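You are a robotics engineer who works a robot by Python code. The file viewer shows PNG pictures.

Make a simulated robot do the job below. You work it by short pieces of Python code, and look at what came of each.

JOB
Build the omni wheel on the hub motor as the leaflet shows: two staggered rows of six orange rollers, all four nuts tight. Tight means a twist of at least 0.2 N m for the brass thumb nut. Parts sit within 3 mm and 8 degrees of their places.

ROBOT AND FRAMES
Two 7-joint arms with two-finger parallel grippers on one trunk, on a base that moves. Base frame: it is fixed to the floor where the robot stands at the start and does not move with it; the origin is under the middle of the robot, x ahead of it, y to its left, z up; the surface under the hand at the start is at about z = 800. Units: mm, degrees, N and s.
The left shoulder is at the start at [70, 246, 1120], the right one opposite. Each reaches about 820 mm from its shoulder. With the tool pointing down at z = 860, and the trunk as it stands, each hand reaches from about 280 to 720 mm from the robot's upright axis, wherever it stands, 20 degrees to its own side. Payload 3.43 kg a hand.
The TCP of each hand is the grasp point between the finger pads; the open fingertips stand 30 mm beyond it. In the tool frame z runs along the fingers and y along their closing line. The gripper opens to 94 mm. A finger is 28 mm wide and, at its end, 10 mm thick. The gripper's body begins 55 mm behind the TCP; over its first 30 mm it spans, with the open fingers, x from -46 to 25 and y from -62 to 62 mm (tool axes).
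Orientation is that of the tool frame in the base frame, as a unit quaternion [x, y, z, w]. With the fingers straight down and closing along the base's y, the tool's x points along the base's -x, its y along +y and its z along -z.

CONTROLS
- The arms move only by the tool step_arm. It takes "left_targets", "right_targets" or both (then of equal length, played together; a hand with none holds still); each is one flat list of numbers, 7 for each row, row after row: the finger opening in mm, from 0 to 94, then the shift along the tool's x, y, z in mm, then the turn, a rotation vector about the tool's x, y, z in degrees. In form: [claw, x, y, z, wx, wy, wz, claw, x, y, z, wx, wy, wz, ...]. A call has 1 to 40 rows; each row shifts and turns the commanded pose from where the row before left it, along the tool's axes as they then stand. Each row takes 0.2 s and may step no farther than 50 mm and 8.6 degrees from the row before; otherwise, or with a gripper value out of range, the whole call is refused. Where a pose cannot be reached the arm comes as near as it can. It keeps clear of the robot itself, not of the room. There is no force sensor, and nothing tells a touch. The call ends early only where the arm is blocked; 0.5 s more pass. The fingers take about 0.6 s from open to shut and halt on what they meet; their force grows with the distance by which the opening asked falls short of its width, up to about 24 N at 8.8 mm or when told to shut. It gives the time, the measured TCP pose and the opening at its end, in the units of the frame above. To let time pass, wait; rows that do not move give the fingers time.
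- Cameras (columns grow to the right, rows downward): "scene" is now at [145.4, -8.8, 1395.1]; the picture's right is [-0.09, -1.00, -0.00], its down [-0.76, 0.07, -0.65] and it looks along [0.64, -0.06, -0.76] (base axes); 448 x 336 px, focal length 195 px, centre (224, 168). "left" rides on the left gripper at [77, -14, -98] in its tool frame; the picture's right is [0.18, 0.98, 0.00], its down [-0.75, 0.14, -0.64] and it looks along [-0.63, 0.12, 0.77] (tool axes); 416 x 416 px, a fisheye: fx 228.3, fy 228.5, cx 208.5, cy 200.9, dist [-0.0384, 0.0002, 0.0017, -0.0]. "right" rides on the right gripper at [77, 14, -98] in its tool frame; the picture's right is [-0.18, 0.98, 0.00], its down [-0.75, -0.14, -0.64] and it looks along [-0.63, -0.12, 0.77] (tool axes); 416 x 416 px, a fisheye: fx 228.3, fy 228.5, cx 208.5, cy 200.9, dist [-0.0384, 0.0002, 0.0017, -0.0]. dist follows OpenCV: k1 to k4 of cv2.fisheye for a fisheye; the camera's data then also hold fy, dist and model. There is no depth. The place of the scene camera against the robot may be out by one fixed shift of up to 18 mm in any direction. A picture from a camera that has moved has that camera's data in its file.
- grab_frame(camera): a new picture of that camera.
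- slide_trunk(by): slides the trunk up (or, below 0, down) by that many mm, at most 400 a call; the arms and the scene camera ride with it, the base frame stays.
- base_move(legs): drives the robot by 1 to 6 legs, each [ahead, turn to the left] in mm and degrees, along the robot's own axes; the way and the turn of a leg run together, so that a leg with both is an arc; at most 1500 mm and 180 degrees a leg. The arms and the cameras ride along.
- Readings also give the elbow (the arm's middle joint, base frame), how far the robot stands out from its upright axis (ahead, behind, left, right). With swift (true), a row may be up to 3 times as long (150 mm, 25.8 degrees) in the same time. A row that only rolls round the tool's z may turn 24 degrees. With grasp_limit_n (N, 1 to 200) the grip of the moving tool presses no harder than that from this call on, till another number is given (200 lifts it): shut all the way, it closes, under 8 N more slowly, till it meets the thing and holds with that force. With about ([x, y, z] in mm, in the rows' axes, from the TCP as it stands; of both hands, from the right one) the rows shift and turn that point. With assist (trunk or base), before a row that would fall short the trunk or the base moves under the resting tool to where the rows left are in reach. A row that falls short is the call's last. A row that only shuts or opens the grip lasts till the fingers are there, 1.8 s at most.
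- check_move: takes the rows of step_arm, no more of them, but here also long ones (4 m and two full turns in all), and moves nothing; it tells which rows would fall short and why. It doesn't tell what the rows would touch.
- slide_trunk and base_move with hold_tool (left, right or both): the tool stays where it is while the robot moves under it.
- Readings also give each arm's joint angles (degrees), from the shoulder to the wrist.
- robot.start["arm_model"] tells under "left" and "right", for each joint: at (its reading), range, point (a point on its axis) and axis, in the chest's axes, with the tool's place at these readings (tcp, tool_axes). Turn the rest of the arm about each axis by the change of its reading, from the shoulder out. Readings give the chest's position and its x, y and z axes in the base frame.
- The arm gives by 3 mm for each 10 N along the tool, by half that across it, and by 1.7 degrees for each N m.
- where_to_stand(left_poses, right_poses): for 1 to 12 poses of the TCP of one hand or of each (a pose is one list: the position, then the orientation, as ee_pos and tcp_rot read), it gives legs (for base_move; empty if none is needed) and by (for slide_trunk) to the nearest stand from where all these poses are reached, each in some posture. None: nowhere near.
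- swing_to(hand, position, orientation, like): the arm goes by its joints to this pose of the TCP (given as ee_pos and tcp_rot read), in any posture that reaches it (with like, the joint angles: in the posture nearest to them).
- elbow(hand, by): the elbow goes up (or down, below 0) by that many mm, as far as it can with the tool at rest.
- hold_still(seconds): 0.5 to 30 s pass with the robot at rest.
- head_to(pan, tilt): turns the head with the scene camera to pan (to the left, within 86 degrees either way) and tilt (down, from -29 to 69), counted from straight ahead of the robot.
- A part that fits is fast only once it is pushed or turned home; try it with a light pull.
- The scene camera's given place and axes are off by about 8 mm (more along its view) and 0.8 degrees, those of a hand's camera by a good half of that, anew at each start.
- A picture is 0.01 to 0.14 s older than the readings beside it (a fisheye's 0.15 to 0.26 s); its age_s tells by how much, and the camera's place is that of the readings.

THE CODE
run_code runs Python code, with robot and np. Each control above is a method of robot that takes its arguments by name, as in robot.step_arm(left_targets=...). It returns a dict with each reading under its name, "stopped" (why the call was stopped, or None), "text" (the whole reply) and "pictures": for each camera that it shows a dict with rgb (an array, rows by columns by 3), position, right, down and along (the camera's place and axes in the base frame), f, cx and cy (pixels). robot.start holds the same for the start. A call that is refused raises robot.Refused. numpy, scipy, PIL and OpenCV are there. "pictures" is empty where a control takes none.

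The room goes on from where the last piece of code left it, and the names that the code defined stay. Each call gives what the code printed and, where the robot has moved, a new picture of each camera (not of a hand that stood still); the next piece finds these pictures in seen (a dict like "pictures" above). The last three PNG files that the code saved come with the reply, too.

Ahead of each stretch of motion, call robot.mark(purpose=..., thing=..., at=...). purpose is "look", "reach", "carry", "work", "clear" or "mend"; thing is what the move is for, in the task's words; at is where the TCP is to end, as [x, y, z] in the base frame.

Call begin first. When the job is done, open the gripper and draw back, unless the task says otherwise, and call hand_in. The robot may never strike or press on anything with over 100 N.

Request:
begin()

```text
The code runs in /workdir/runs/start0.
clock: 0.0
left_ee_pos: [576.2, 114.7, 1061.4]
left_tcp_rot: [0.0, 1.0, 0.0, 0.0]
left_opening: 93.8
left_joint angles: [143.2, -4.7, 16.7, 72.6, 17.6, -84.1, 42.7]
left_elbow: [266.3, 212.9, 1330.4]
right_ee_pos: [299.9, -195.8, 1114.7]
right_tcp_rot: [0.0, 1.0, 0.001, 0.0]
right_opening: 94.1
right_joint angles: [154.1, 63.1, 64.3, 134.4, 92.3, 117.5, -152.7]
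right_elbow: [149.8, -492.7, 1253.9]
trunk travel left (down, up): [-700.0, 140.0]
robot x, y, heading: [-3.8, -3.9, 0.2]
stands out: [636.0, 272.0, 309.0, 562.0]
chest position: [-0.8, -1.1, 1119.5]
chest axes: [[1.0, 0.0, -0.0001], [0.0, 1.0, 0.0001], [0.0001, -0.0001, 1.0]]
head pan, tilt: [-5.2, 49.8]
at 0 s; pictures: scene, right, left
```

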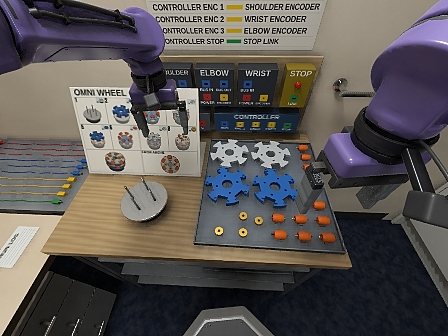

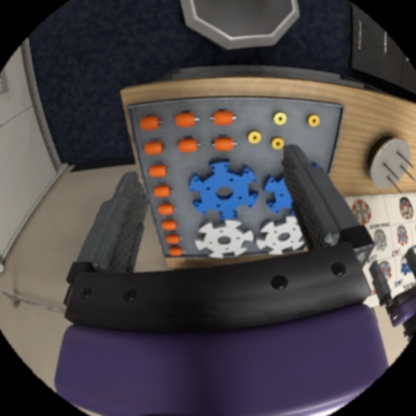

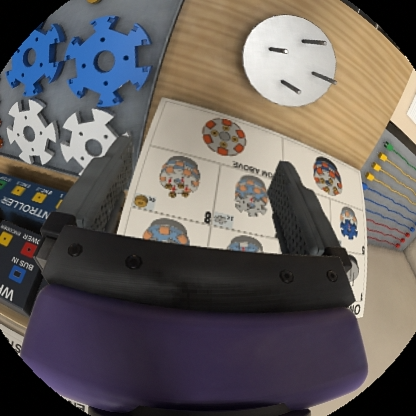

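```python
import cv2, os
from PIL import Image
print(robot.start.keys())
print(robot.start['text'])
P=robot.start['pictures']
for k,v in P.items():
    print(k,{a:b for a,b in v.items() if a!='rgb'})
def save(rgb,name,crop=None,s=3):
    im=rgb
    if crop: im=im[crop[1]:crop[3],crop[0]:crop[2]]
    im=cv2.resize(np.ascontiguousarray(im),None,fx=s,fy=s,interpolation=cv2.INTER_CUBIC)
    Image.fromarray(im).save(name)
save(P['scene']['rgb'],'a.png',(60,75,210,185),8)
save(P['scene']['rgb'],'b.png',(110,130,360,270),5)
save(P['left']['rgb'][::-1,::-1],'c.png',None,3)
print(robot.start['arm_model'])
```

```text
dict_keys(['stopped', 'text', 'clock', 'left_ee_pos', 'left_tcp_rot', 'left_opening', 'left_joint angles', 'left_elbow', 'right_ee_pos', 'right_tcp_rot', 'right_opening', 'right_joint angles', 'right_elbow', 'trunk travel left (down, up)', 'robot x, y, heading', 'stands out', 'chest position', 'chest axes', 'head pan, tilt', 'pictures', 'arm_model'])
clock: 0.0
left_ee_pos: [576.2, 114.7, 1061.4]
left_tcp_rot: [0.0, 1.0, 0.0, 0.0]
left_opening: 93.8
left_joint angles: [143.2, -4.7, 16.7, 72.6, 17.6, -84.1, 42.7]
left_elbow: [266.3, 212.9, 1330.4]
right_ee_pos: [299.9, -195.8, 1114.7]
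right_tcp_rot: [0.0, 1.0, 0.001, 0.0]
right_opening: 94.1
right_joint angles: [154.1, 63.1, 64.3, 134.4, 92.3, 117.5, -152.7]
right_elbow: [149.8, -492.7, 1253.9]
trunk travel left (down, up): [-700.0, 140.0]
robot x, y, heading: [-3.8, -3.9, 0.2]
stands out: [636.0, 272.0, 309.0, 562.0]
chest position: [-0.8, -1.1, 1119.5]
chest axes: [[1.0, 0.0, -0.0001], [0.0, 1.0, 0.0001], [0.0001, -0.0001, 1.0]]
head pan, tilt: [-5.2, 49.8]
scene {'position': array([ 145.4,   -8.8, 1395.1]), 'right': array([-9.000e-02, -9.959e-01, -1.000e-04]), 'down': array([-0.7609,  0.0688, -0.6453]), 'along': array([ 0.6427, -0.058 , -0.764 ]), 'f': 195.0, 'cx': 224.0, 'cy': 168.0, 'age_s': 0.029}
right {'position': array([ 224.6, -183.3, 1212.8]), 'right': array([0.1835, 0.983 , 0.001 ]), 'down': array([ 0.7529, -0.1412,  0.6428]), 'along': array([ 0.632 , -0.1172, -0.766 ]), 'f': 228.3, 'cx': 208.5, 'cy': 200.9, 'fy': 228.5, 'dist': array([-0.0384,  0.0002,  0.0017, -0.    ]), 'model': 'fisheye', 'age_s': 0.211}
left {'position': array([ 498.7,  100.1, 1158.6]), 'right': array([-1.836e-01,  9.830e-01,  4.000e-04]), 'down': array([0.7531, 0.1405, 0.6428]), 'along': array([ 0.6318,  0.1183, -0.7661]), 'f': 228.3, 'cx': 208.5, 'cy': 200.9, 'fy': 228.5, 'dist': array([-0.0384,  0.0002,  0.0017, -0.    ]), 'model': 'fisheye', 'age_s': 0.241}
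{'left': {'at': [143.15, -4.73, 16.69, 72.57, 17.63, -84.05, 42.65], 'range': [[-66.0, 170.0], [-23.0, 147.0], [-147.0, 147.0], [2.0, 144.0], [-164.0, 164.0], [-164.0, 164.0], [-172.0, 172.0]], 'point': [[69.9, 177.2, 0.1], [69.9, 246.4, 0.1], [121.8, 239.2, 69.3], [265.2, 214.0, 213.4], [371.4, 182.4, 206.2], [575.4, 114.6, 131.8], [575.4, 114.6, 76.8]], 'axis': [[0.0, -1.0, 0.0001], [-0.8003, 0.0001, 0.5996], [-0.5975, 0.0824, -0.7976], [0.2773, 0.9546, -0.1091], [-0.8968, 0.2979, 0.327], [-0.587, -0.6369, 0.4998], [-0.0009, 0.0002, 1.0]], 'slides': [False, False, False, False, False, False, False], 'tcp': [575.5, 114.6, -58.2], 'tool_axes': [[-1.0, -0.0002, -0.0009], [-0.0002, 1.0, -0.0002], [0.0009, -0.0002, -1.0]]}, 'right': {'at': [154.07, 63.12, 64.28, 134.41, 92.27, 117.52, -152.66], 'range': [[-66.0, 170.0], [-23.0, 147.0], [-147.0, 147.0], [2.0, 144.0], [-164.0, 164.0], [-164.0, 164.0], [-172.0, 172.0]], 'point': [[69.9, -177.0, 0.1], [69.9, -246.2, 0.1], [87.0, -323.6, 35.4], [149.1, -492.3, 133.7], [210.6, -404.8, 163.6], [299.6, -196.7, 185.5], [299.6, -196.7, 130.5]], 'axis': [[0.0, -1.0, 0.0001], [0.8994, 0.0, -0.4371], [0.1976, -0.8919, 0.4068], [-0.6411, 0.1963, 0.7419], [0.3914, 0.9152, 0.0961], [-0.3974, 0.7691, -0.5006], [0.0003, -0.0004, -1.0]], 'slides': [False, False, False, False, False, False, False], 'tcp': [299.6, -196.7, -4.5], 'tool_axes': [[-1.0, 0.0, -0.0003], [0.0, 1.0, -0.0004], [0.0003, -0.0004, -1.0]]}}
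at 0 s; pictures: a.png, b.png, c.png
```

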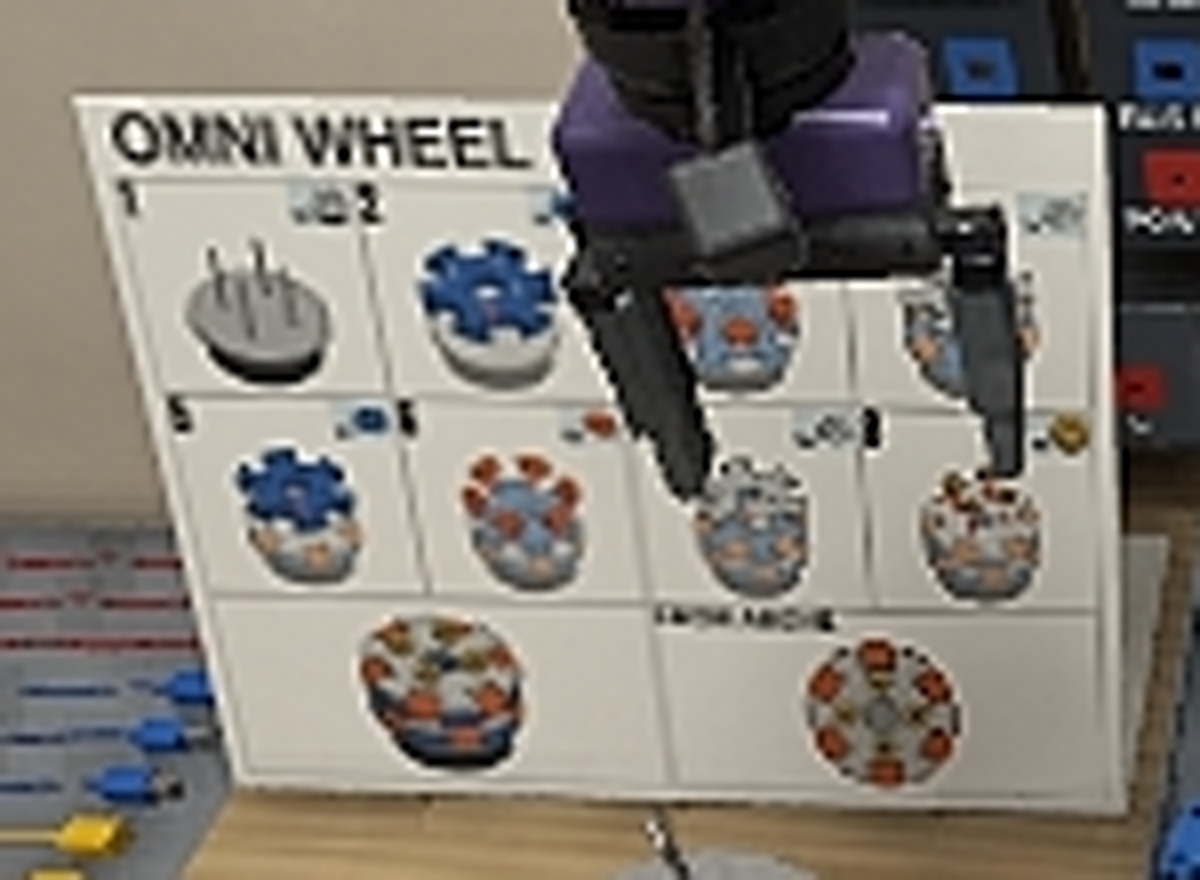

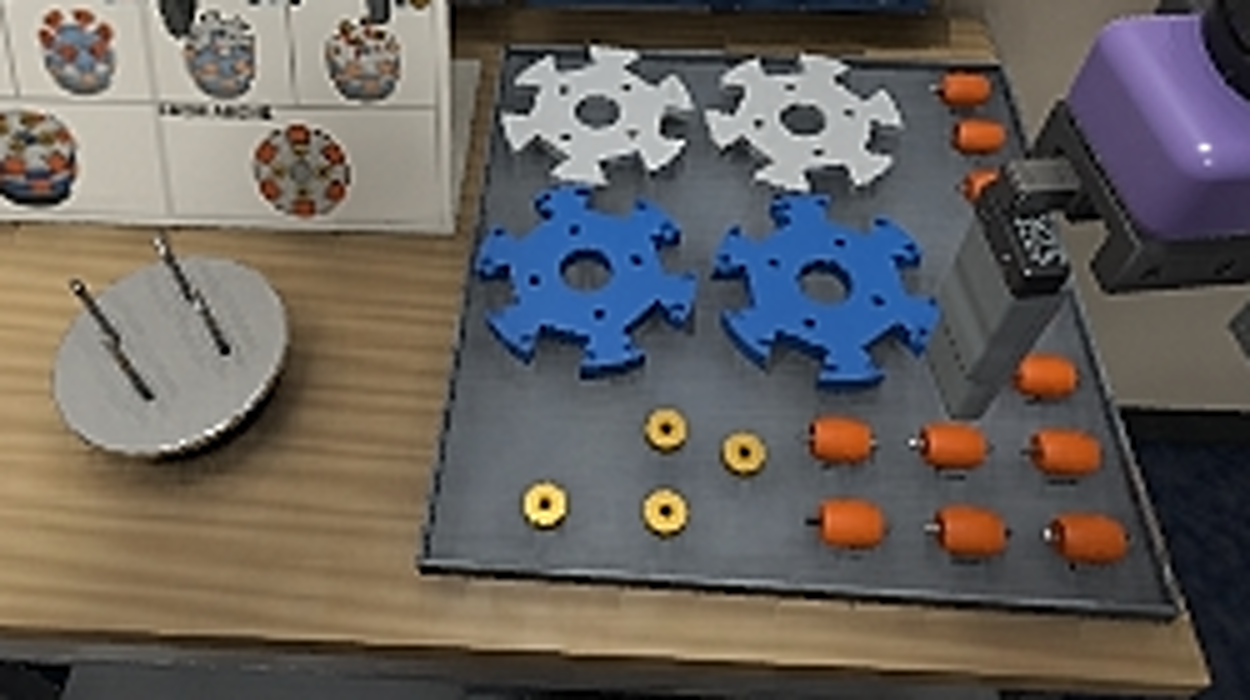

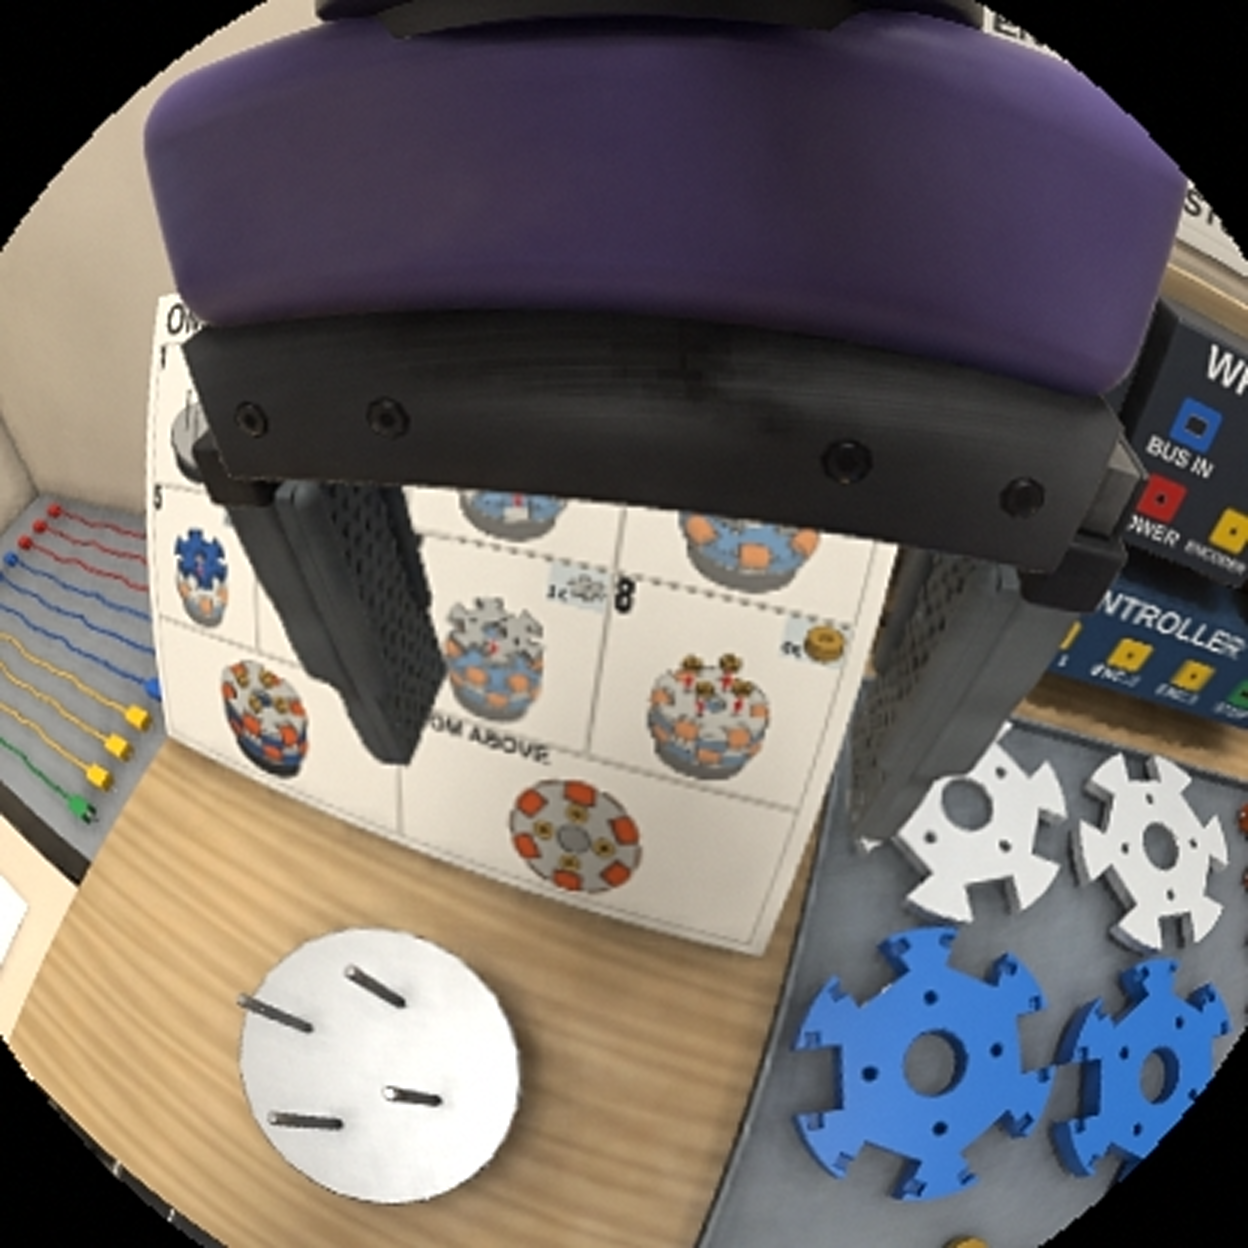

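```python
from scipy.spatial.transform import Rotation as Rot
def camR(c): return np.array([c['right'],c['down'],c['along']],float).T
def project(c,X):
    X=np.asarray(X,float)
    p=(X-c['position'])@camR(c)
    if c.get('model')=='fisheye':
        r=np.hypot(p[...,0],p[...,1]); th=np.arctan2(r,p[...,2]); k=c['dist']
        td=th*(1+k[0]*th**2+k[1]*th**4+k[2]*th**6+k[3]*th**8)
        s=td/np.maximum(r,1e-9)
        return np.stack([c['cx']+c['f']*p[...,0]*s,c['cy']+c['fy']*p[...,1]*s],-1)
    return np.stack([c['cx']+c['f']*p[...,0]/p[...,2],c['cy']+c['f']*p[...,1]/p[...,2]],-1)
def ray(c,uv):
    uv=np.asarray(uv,float)
    x=(uv[...,0]-c['cx'])/c['f']; y=(uv[...,1]-c['cy'])/c.get('fy',c['f'])
    if c.get('model')=='fisheye':
        td=np.hypot(x,y); th=td.copy(); k=c['dist']
        for i in range(20):
            th=td/(1+k[0]*th**2+k[1]*th**4+k[2]*th**6+k[3]*th**8)
        s=np.sin(th)/np.maximum(td,1e-9)
        d=np.stack([x*s,y*s,np.cos(th)],-1)
    else:
        d=np.stack([x,y,np.ones_like(x)],-1); d/=np.linalg.norm(d,axis=-1,keepdims=True)
    return d@camR(c).T
def onz(c,uv,z):
    d=ray(c,uv); t=(z-c['position'][2])/d[...,2]
    return c['position']+d*t[...,None]
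def warp(c,o,eu,ev,w,h,s):
    # plane picture: o + u*eu + v*ev (mm), s px per mm
    U,V=np.meshgrid((np.arange(int(w*s))+.5)/s,(np.arange(int(h*s))+.5)/s)
    X=np.array(o,float)+U[...,None]*np.array(eu,float)+V[...,None]*np.array(ev,float)
    uv=project(c,X).astype(np.float32)
    return cv2.remap(c['rgb'],uv[...,0],uv[...,1],cv2.INTER_CUBIC)
def top(c,x0,x1,y0,y1,z,s=2,grid=50):
    im=warp(c,[x1,y1,z],[0,-1,0],[-1,0,0],y1-y0,x1-x0,s).copy()
    if grid:
        for x in np.arange(np.ceil(x0/grid)*grid,x1,grid):
            v=int((x1-x)*s); cv2.line(im,(0,v),(12,v),(255,0,255),1); cv2.putText(im,str(int(x)),(14,v+4),0,0.4,(255,0,255),1)
            for y in np.arange(np.ceil(y0/grid)*grid,y1,grid):
                cv2.drawMarker(im,(int((y1-y)*s),v),(255,0,255),0,5,1)
        for y in np.arange(np.ceil(y0/grid)*grid,y1,grid):
            u=int((y1-y)*s); cv2.line(im,(u,0),(u,12),(255,0,255),1); cv2.putText(im,str(int(y)),(u-12,24),0,0.4,(255,0,255),1)
    return im
def sv(im,name): Image.fromarray(np.ascontiguousarray(im)).save(name)
sv(top(P['scene'],250,750,-400,350,805,1.7),'a.png')
sv(top(P['right'],250,750,-400,350,805,1.7),'b.png')
sv(top(P['left'],250,750,-400,350,805,1.7),'c.png')
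```

```text
at 0 s; pictures: a.png, b.png, c.png
```

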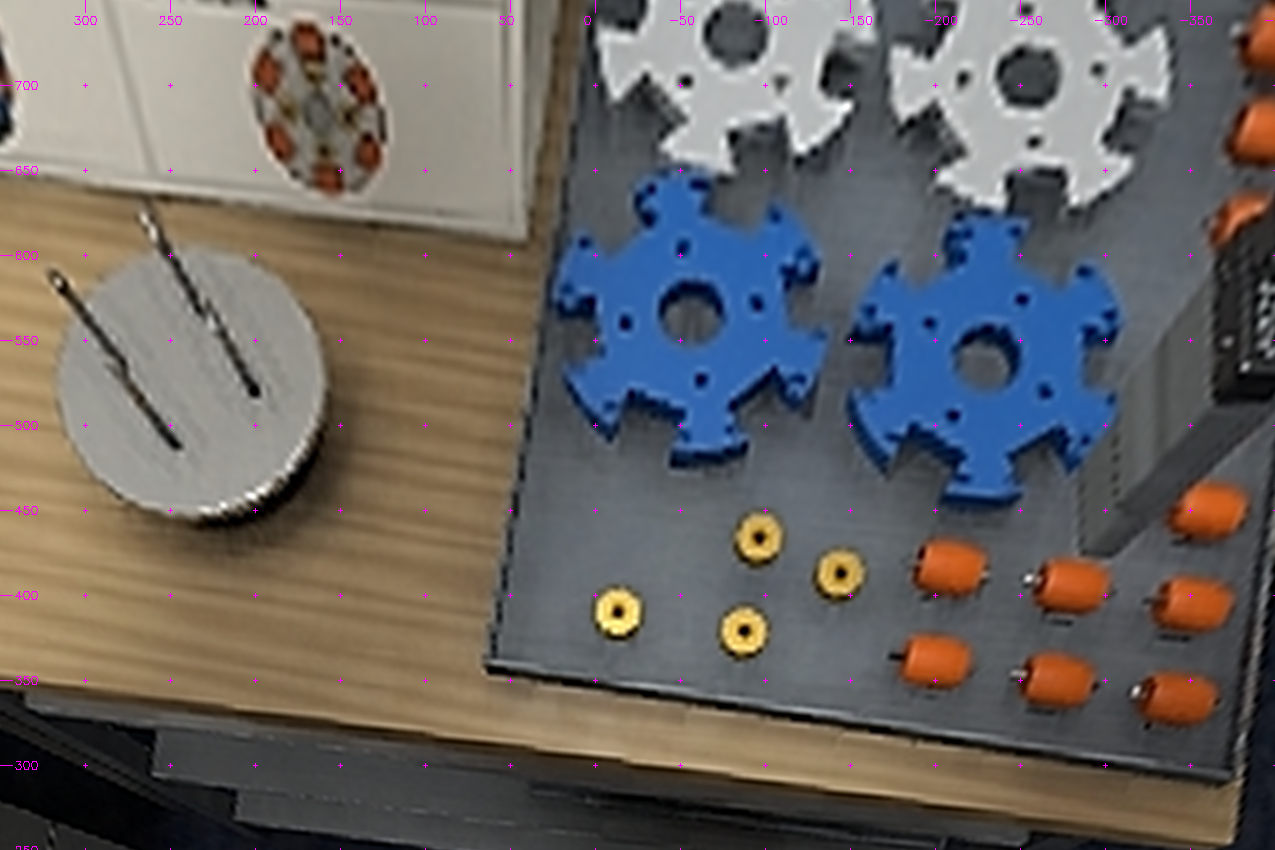

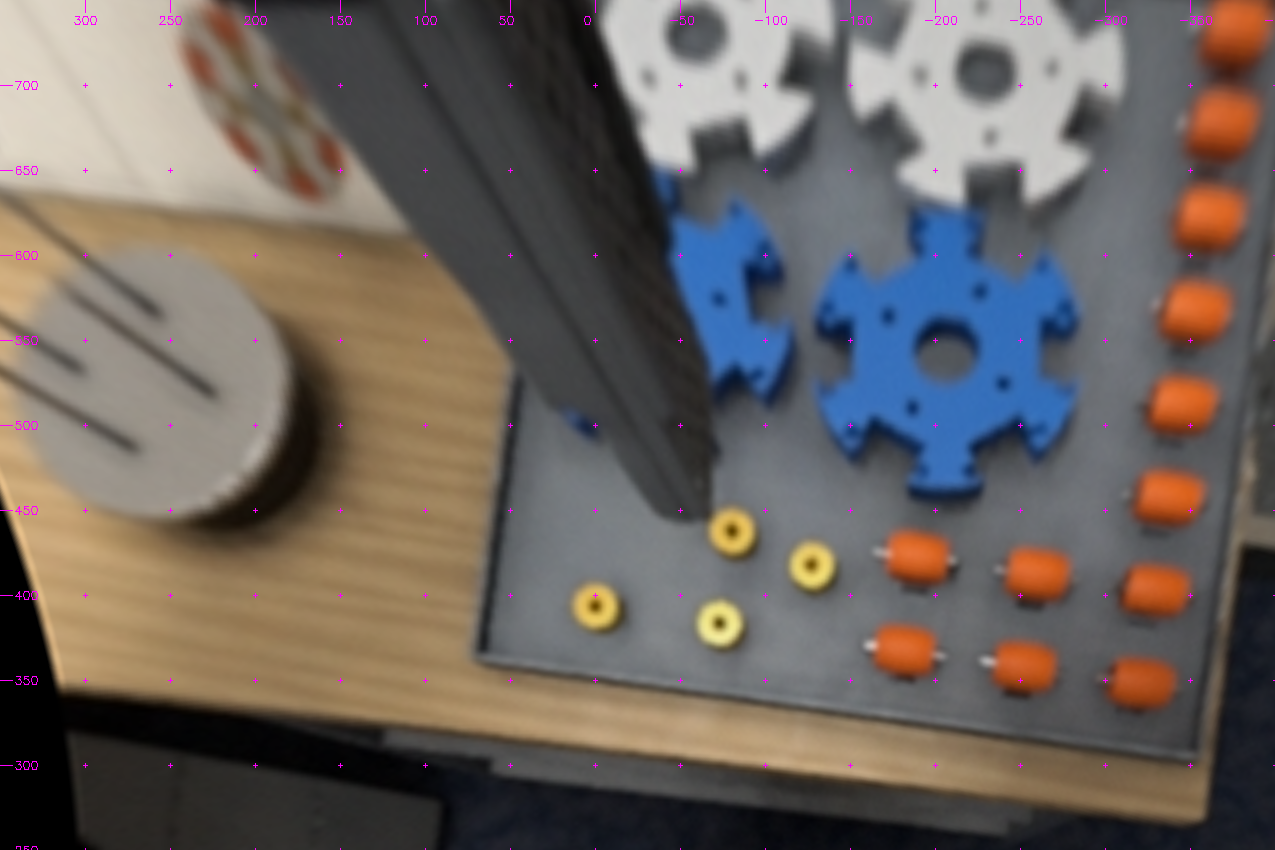

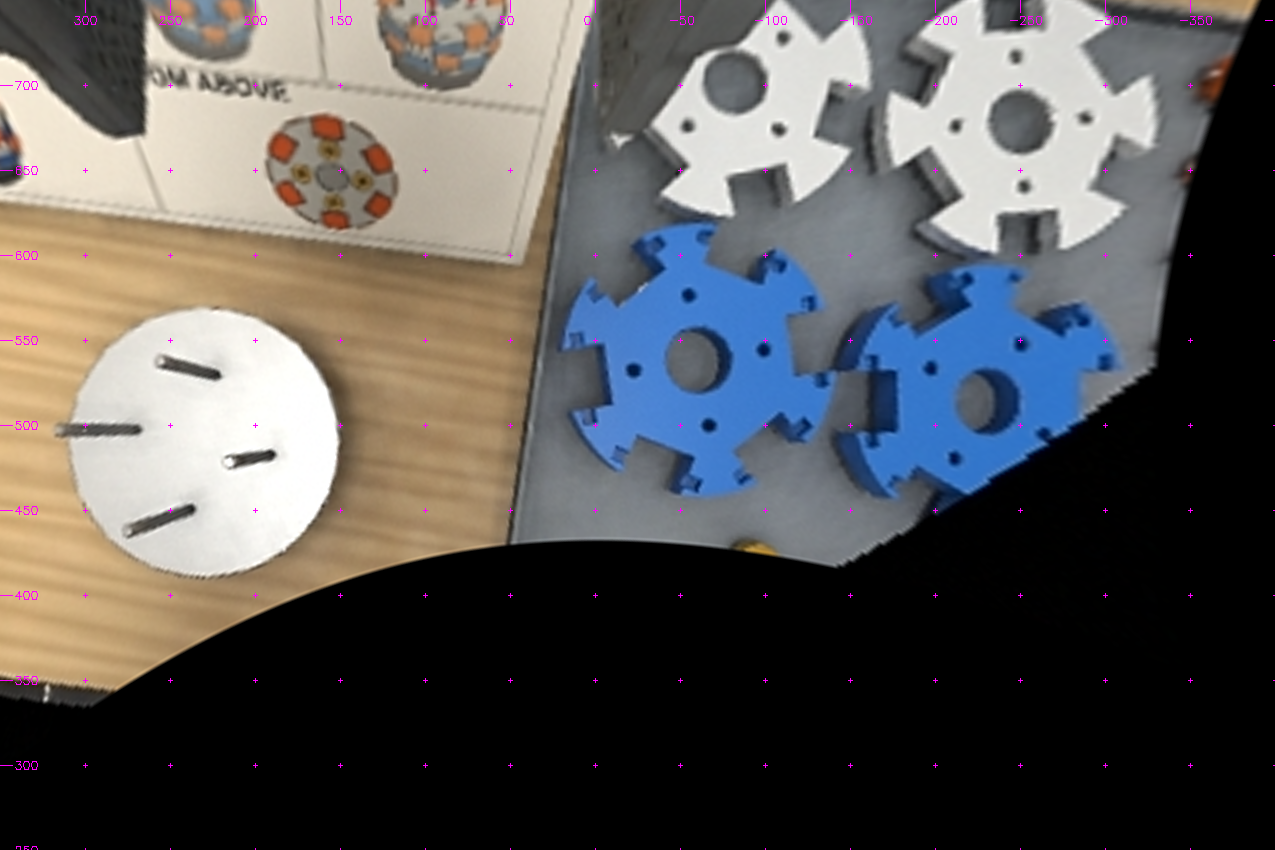

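```python
def zoom(c,u0,v0,u1,v1,s=8,tick=10,gain=1.0):
    rgb=c['rgb'] if isinstance(c,dict) else c
    im=cv2.resize(np.ascontiguousarray(rgb[v0:v1,u0:u1]),None,fx=s,fy=s,interpolation=cv2.INTER_CUBIC)
    if gain!=1: im=np.clip(im.astype(float)*gain,0,255).astype(np.uint8)
    if tick:
        for u in range(int(np.ceil(u0/tick)*tick),u1,tick):
            x=int((u-u0+.5)*s); cv2.line(im,(x,0),(x,8),(255,0,255),1); cv2.putText(im,str(u),(x-12,20),0,0.38,(255,0,255),1)
        for v in range(int(np.ceil(v0/tick)*tick),v1,tick):
            y=int((v-v0+.5)*s); cv2.line(im,(0,y),(8,y),(255,0,255),1); cv2.putText(im,str(v),(10,y+4),0,0.38,(255,0,255),1)
    return im
sv(zoom(P['left'],0,10,170,180,7),'a.png')
sv(zoom(P['right'],125,90,345,270,6),'b.png')
sv(zoom(P['left'],230,0,350,120,9),'c.png')
```

```text
at 0 s; pictures: a.png, b.png, c.png
```

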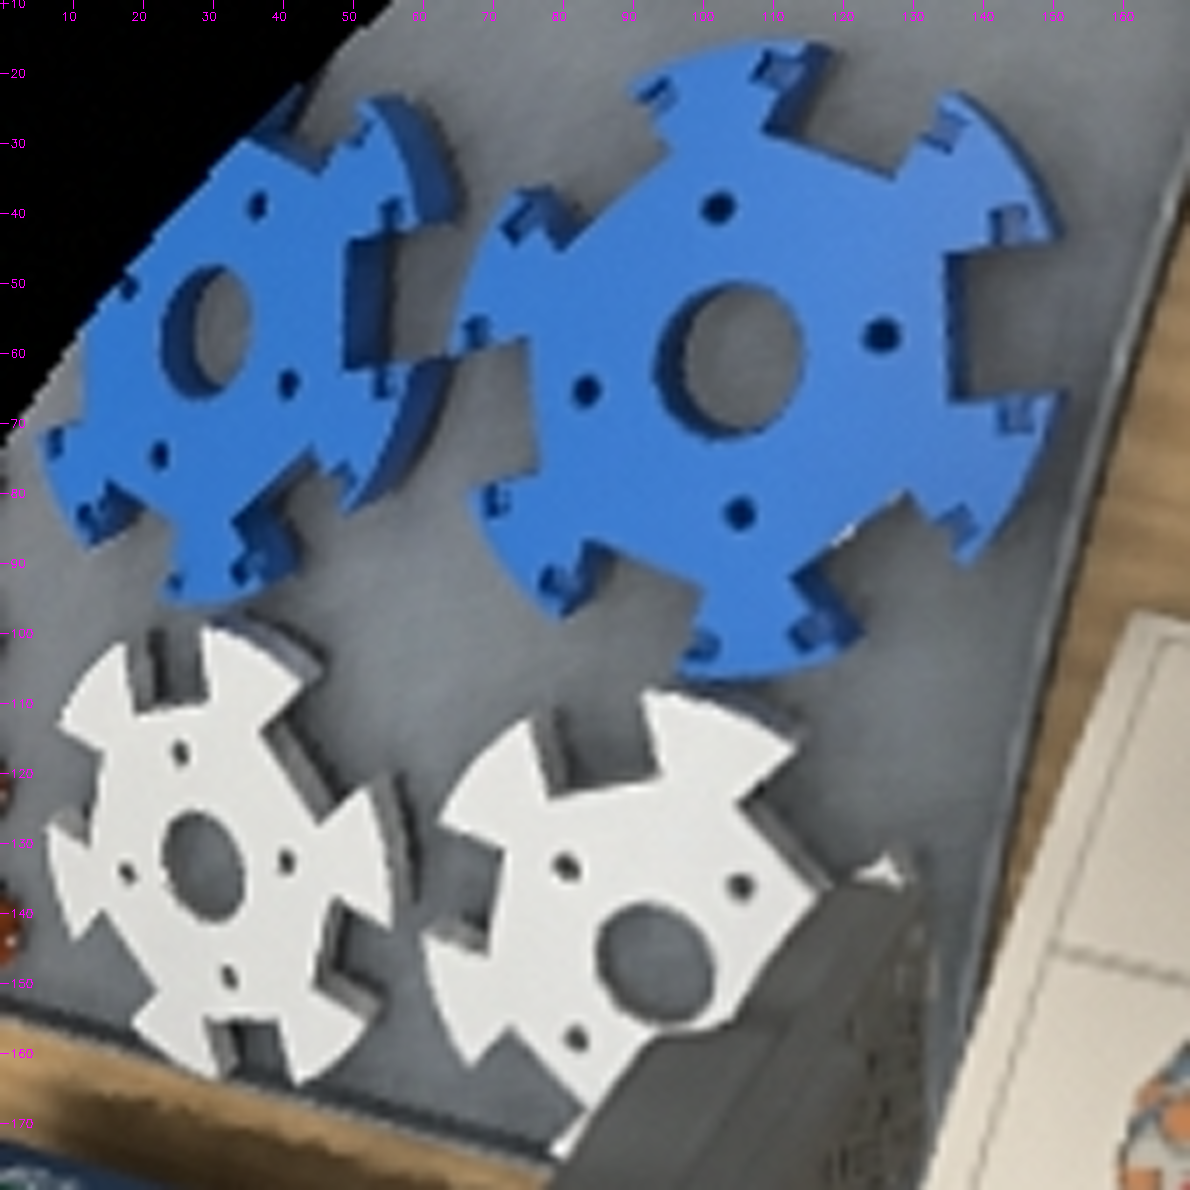

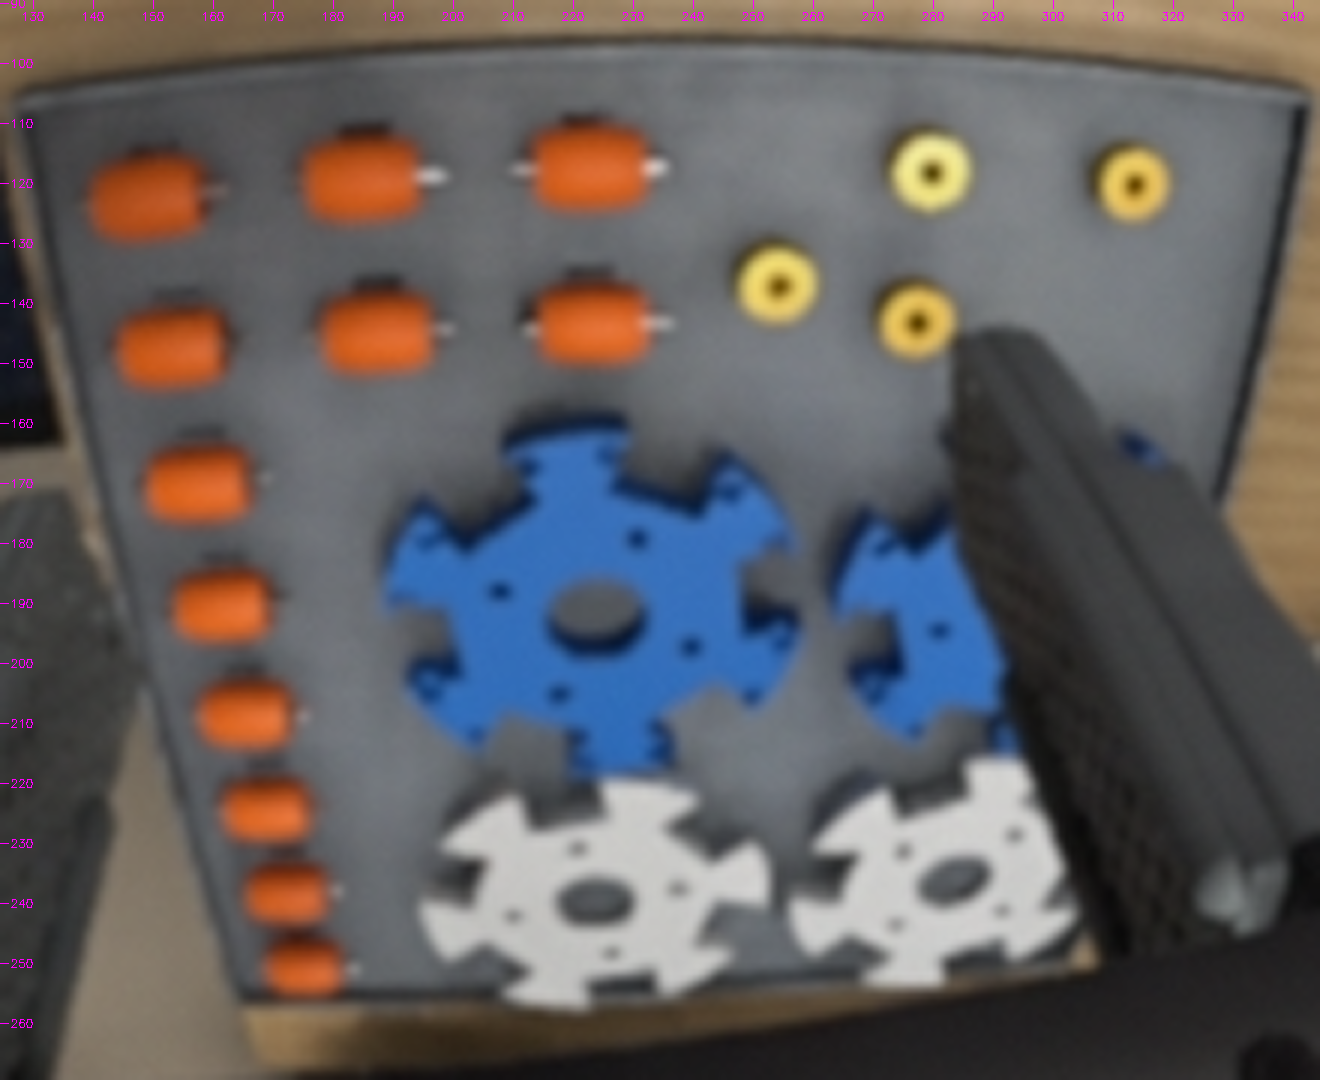

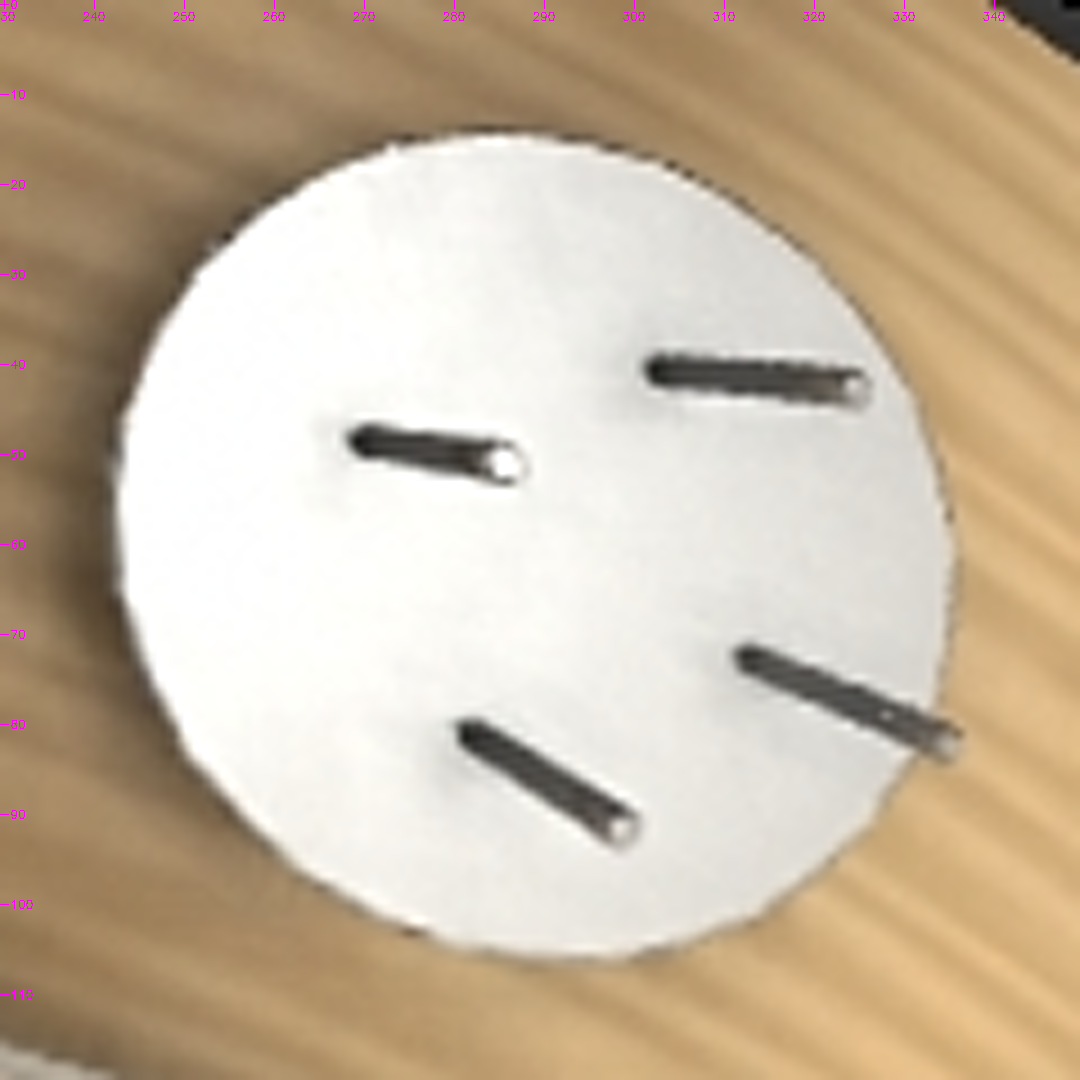

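```python
def tri(obs):
    A=np.zeros((3,3)); b=np.zeros(3)
    for c,uv in obs:
        d=ray(c,uv); M=np.eye(3)-np.outer(d,d); A+=M; b+=M@c['position']
    X=np.linalg.solve(A,b)
    return X,[np.round(project(c,X)-np.array(uv),1) for c,uv in obs]
np.set_printoptions(precision=2,suppress=True,linewidth=160)
L,Rr,S=P['left'],P['right'],P['scene']
for a,b in [((36.5,39),(231,179.3)),((41,64.3),(239.7,197.3)),((22.5,74.5),(217.7,205)),((18,50.7),(207.7,188)),((40.5,132.7),(237.7,237.7)),((25.3,117),(220.8,231)),((17.7,134.3),(210.3,242)),((32.3,149),(226.7,248.3))]:
    print(tri([(L,a),(Rr,b)]))
sv(zoom(Rr,350,120,416,210,10),'a.png')
sv(zoom(S,110,165,180,230,14),'b.png')
sv(zoom(S,190,130,350,255,8),'c.png')
```

```text
(array([ 483.87, -184.59,  838.26]), [array([-1.1,  1.2]), array([ 0.6, -1.2])])
(array([ 532.14, -171.78,  838.64]), [array([-1.4,  1.5]), array([ 0.6, -1.4])])
(array([ 545.09, -221.17,  838.  ]), [array([-1.3,  1.5]), array([ 0.6, -1.5])])
(array([ 496.96, -234.19,  837.25]), [array([-1.2,  1.3]), array([ 0.6, -1.4])])
(array([ 663.7 , -188.74,  836.01]), [array([-1.2,  1.6]), array([ 0.5, -1.4])])
(array([ 631.14, -227.04,  835.05]), [array([-1.3,  1.6]), array([ 0.5, -1.5])])
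(array([ 668.38, -259.99,  834.86]), [array([-1. ,  1.4]), array([ 0.4, -1.3])])
(array([ 701.03, -221.6 ,  835.84]), [array([-1.1,  1.6]), array([ 0.4, -1.4])])
at 0 s; pictures: a.png, b.png, c.png
```

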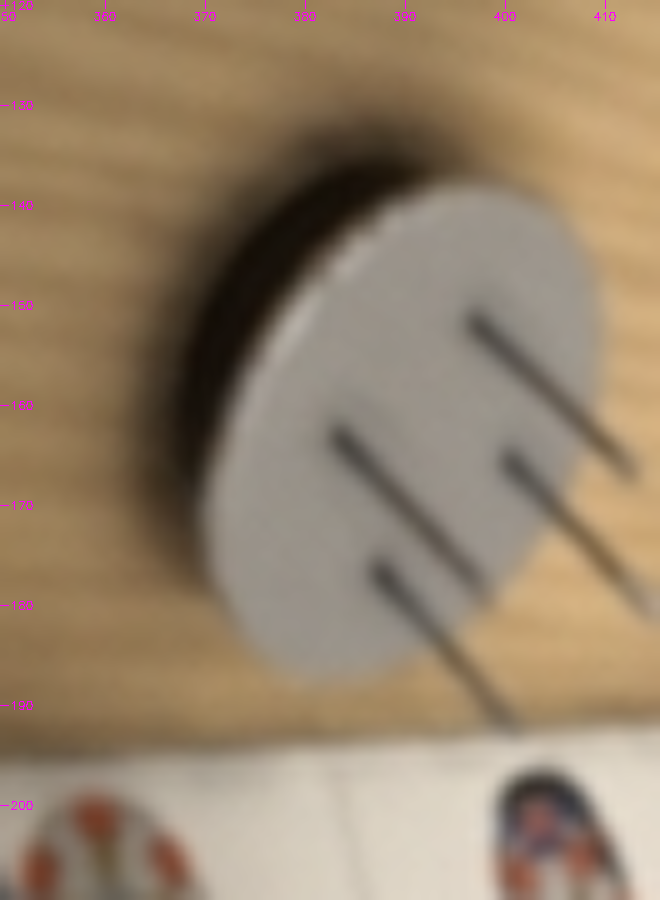

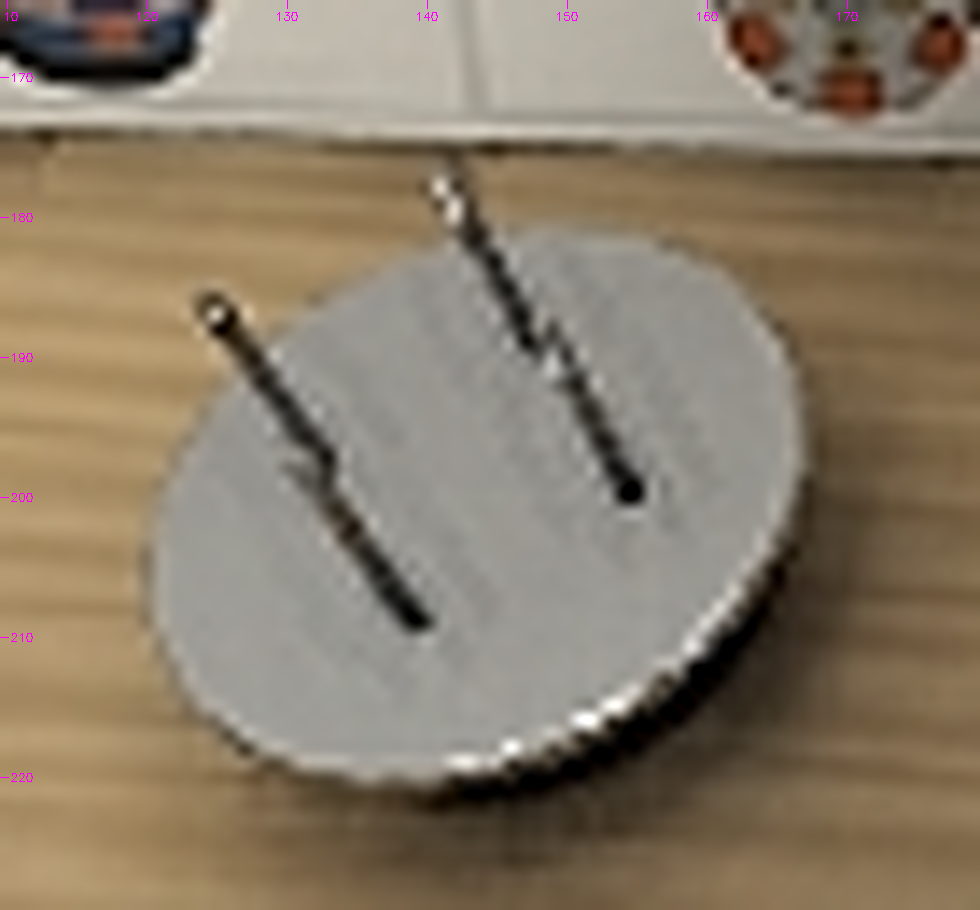

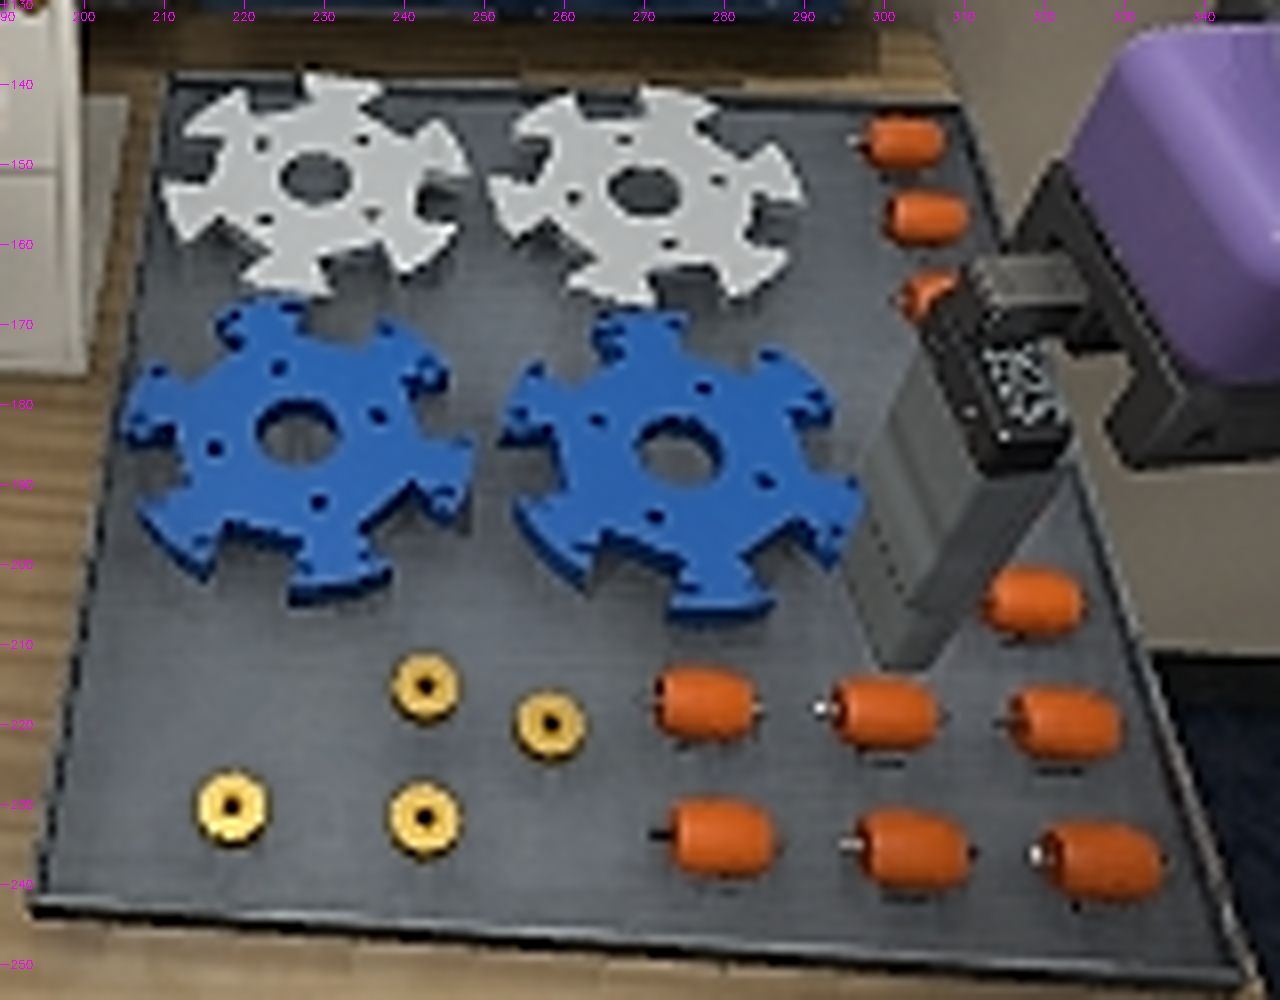

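```python
print('studs base L,R')
sb=[((270.2,48.4),(383.2,163),(154.4,199.4)),((303,40.6),(396.7,151.7),(139.3,208.6)),((313,72.7),(400.4,165.3),(132.7,197.3)),((282,80.9),(387.6,176.5),(147.6,189))]
for a,b,c in sb:
    print(tri([(L,a),(Rr,b)]), tri([(L,a),(S,c)]))
print('tips')
for a,c in [((285.7,50.9),(149,190)),((324.5,42.7),(131.5,198.5)),((334.7,82.1),(124.9,186.8)),((298.7,91.3),(141,177.7))]:
    print(tri([(L,a),(S,c)]))
print('B1 holes L,S')
for a,c in [((102.1,39.2),(229.4,192.2)),((125.5,57.5),(216.2,185.4)),((105.2,83),(224.4,175.4)),((83.3,65.5),(236.6,181.4))]:
    print(tri([(L,a),(S,c)]))
print('B2 R,S')
for a,c in [((231,179.3),(271.4,194)),((239.7,197.3),(264.2,182)),((217.7,205),(277.3,177.8)),((207.7,188),(285.2,189.6))]:
    print(tri([(Rr,a),(S,c)]))
print('nuts R,S')
for a,c in [((313.6,120.3),(218.4,230.2)),((279.9,118.2),(242.6,231.5)),((277.5,143.2),(242.7,215.2)),((254.4,137.2),(258.4,219.8))]:
    print(tri([(Rr,a),(S,c)]))
print('tray corners')
print(tri([(Rr,(342,106)),(S,(193.5,242))]),tri([(Rr,(127,106)),(S,(346,251))]))
sv(top(L,380,780,-330,330,837,2),'a.png')
sv(top(Rr,300,780,-380,280,837,2),'b.png')
```

```text
studs base L,R
(array([484.37, 178.42, 852.02]), [array([-0.2,  0. ]), array([ 0.1, -0. ])]) (array([484.5 , 178.39, 861.93]), [array([1.7, 0.4]), array([ 0.8, -0. ])])
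(array([456.57, 219.54, 851.47]), [array([-0.2,  0. ]), array([ 0.1, -0. ])]) (array([457.21, 220.1 , 858.91]), [array([2.1, 0.7]), array([1.1, 0.1])])
(array([496.91, 247.4 , 852.26]), [array([ 0.2, -0.1]), array([-0.1,  0.1])]) (array([497.29, 246.26, 862.39]), [array([2.4, 1.1]), array([1.2, 0.2])])
(array([524.5 , 205.58, 854.54]), [array([ 0. , -0.1]), array([-0.,  0.])]) (array([523.7 , 204.38, 865.37]), [array([1.8, 0.6]), array([0.8, 0.1])])
tips
(array([484.33, 180.68, 915.19]), [array([1.2, 0.4]), array([0.5, 0. ])])
(array([456.9 , 222.32, 917.93]), [array([2.6, 1.1]), array([1.2, 0.2])])
(array([497.72, 249.03, 919.68]), [array([2.5, 1.5]), array([1.2, 0.4])])
(array([524.07, 205.92, 925.15]), [array([2.5, 1. ]), array([1.1, 0.2])])
B1 holes L,S
(array([501.85, -55.84, 838.39]), [array([-2.9,  1.7]), array([-1.,  1.])])
(array([530.66, -13.43, 843.43]), [array([-2.8,  1.5]), array([-0.9,  0.8])])
(array([572.04, -44.91, 840.57]), [array([-3.2,  2.2]), array([-1.1,  1.2])])
(array([543.2 , -85.66, 838.43]), [array([-2.9,  2.2]), array([-1. ,  1.2])])
B2 R,S
(array([ 461.88, -186.18,  875.27]), [array([-0.1,  0.6]), array([-0.1,  0.3])])
(array([ 511.76, -175.  ,  870.47]), [array([-0.2,  1. ]), array([-0.2,  0.6])])
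(array([ 520.86, -220.46,  874.71]), [array([-0.3,  1.5]), array([-0.3,  0.8])])
(array([ 468.52, -230.29,  883.02]), [array([-0.2,  0.9]), array([-0.1,  0.5])])
nuts R,S
(array([380.48, -13.04, 832.17]), [array([-0.1, -0.7]), array([-0.1, -0.5])])
(array([367.29, -83.1 , 840.48]), [array([-0.2, -1. ]), array([-0.1, -0.6])])
(array([415.57, -90.7 , 844.5 ]), [array([-0.1, -0.5]), array([-0. , -0.3])])
(array([ 393.56, -133.94,  852.12]), [array([-0.2, -0.8]), array([-0.1, -0.5])])
tray corners
(array([359.82,  63.07, 811.48]), [array([-0.2, -0.7]), array([-0.1, -0.5])]) (array([ 276.27, -313.95,  905.75]), [array([-2.7, -4. ]), array([-2.2, -3. ])])
at 0 s; pictures: a.png, b.png
```

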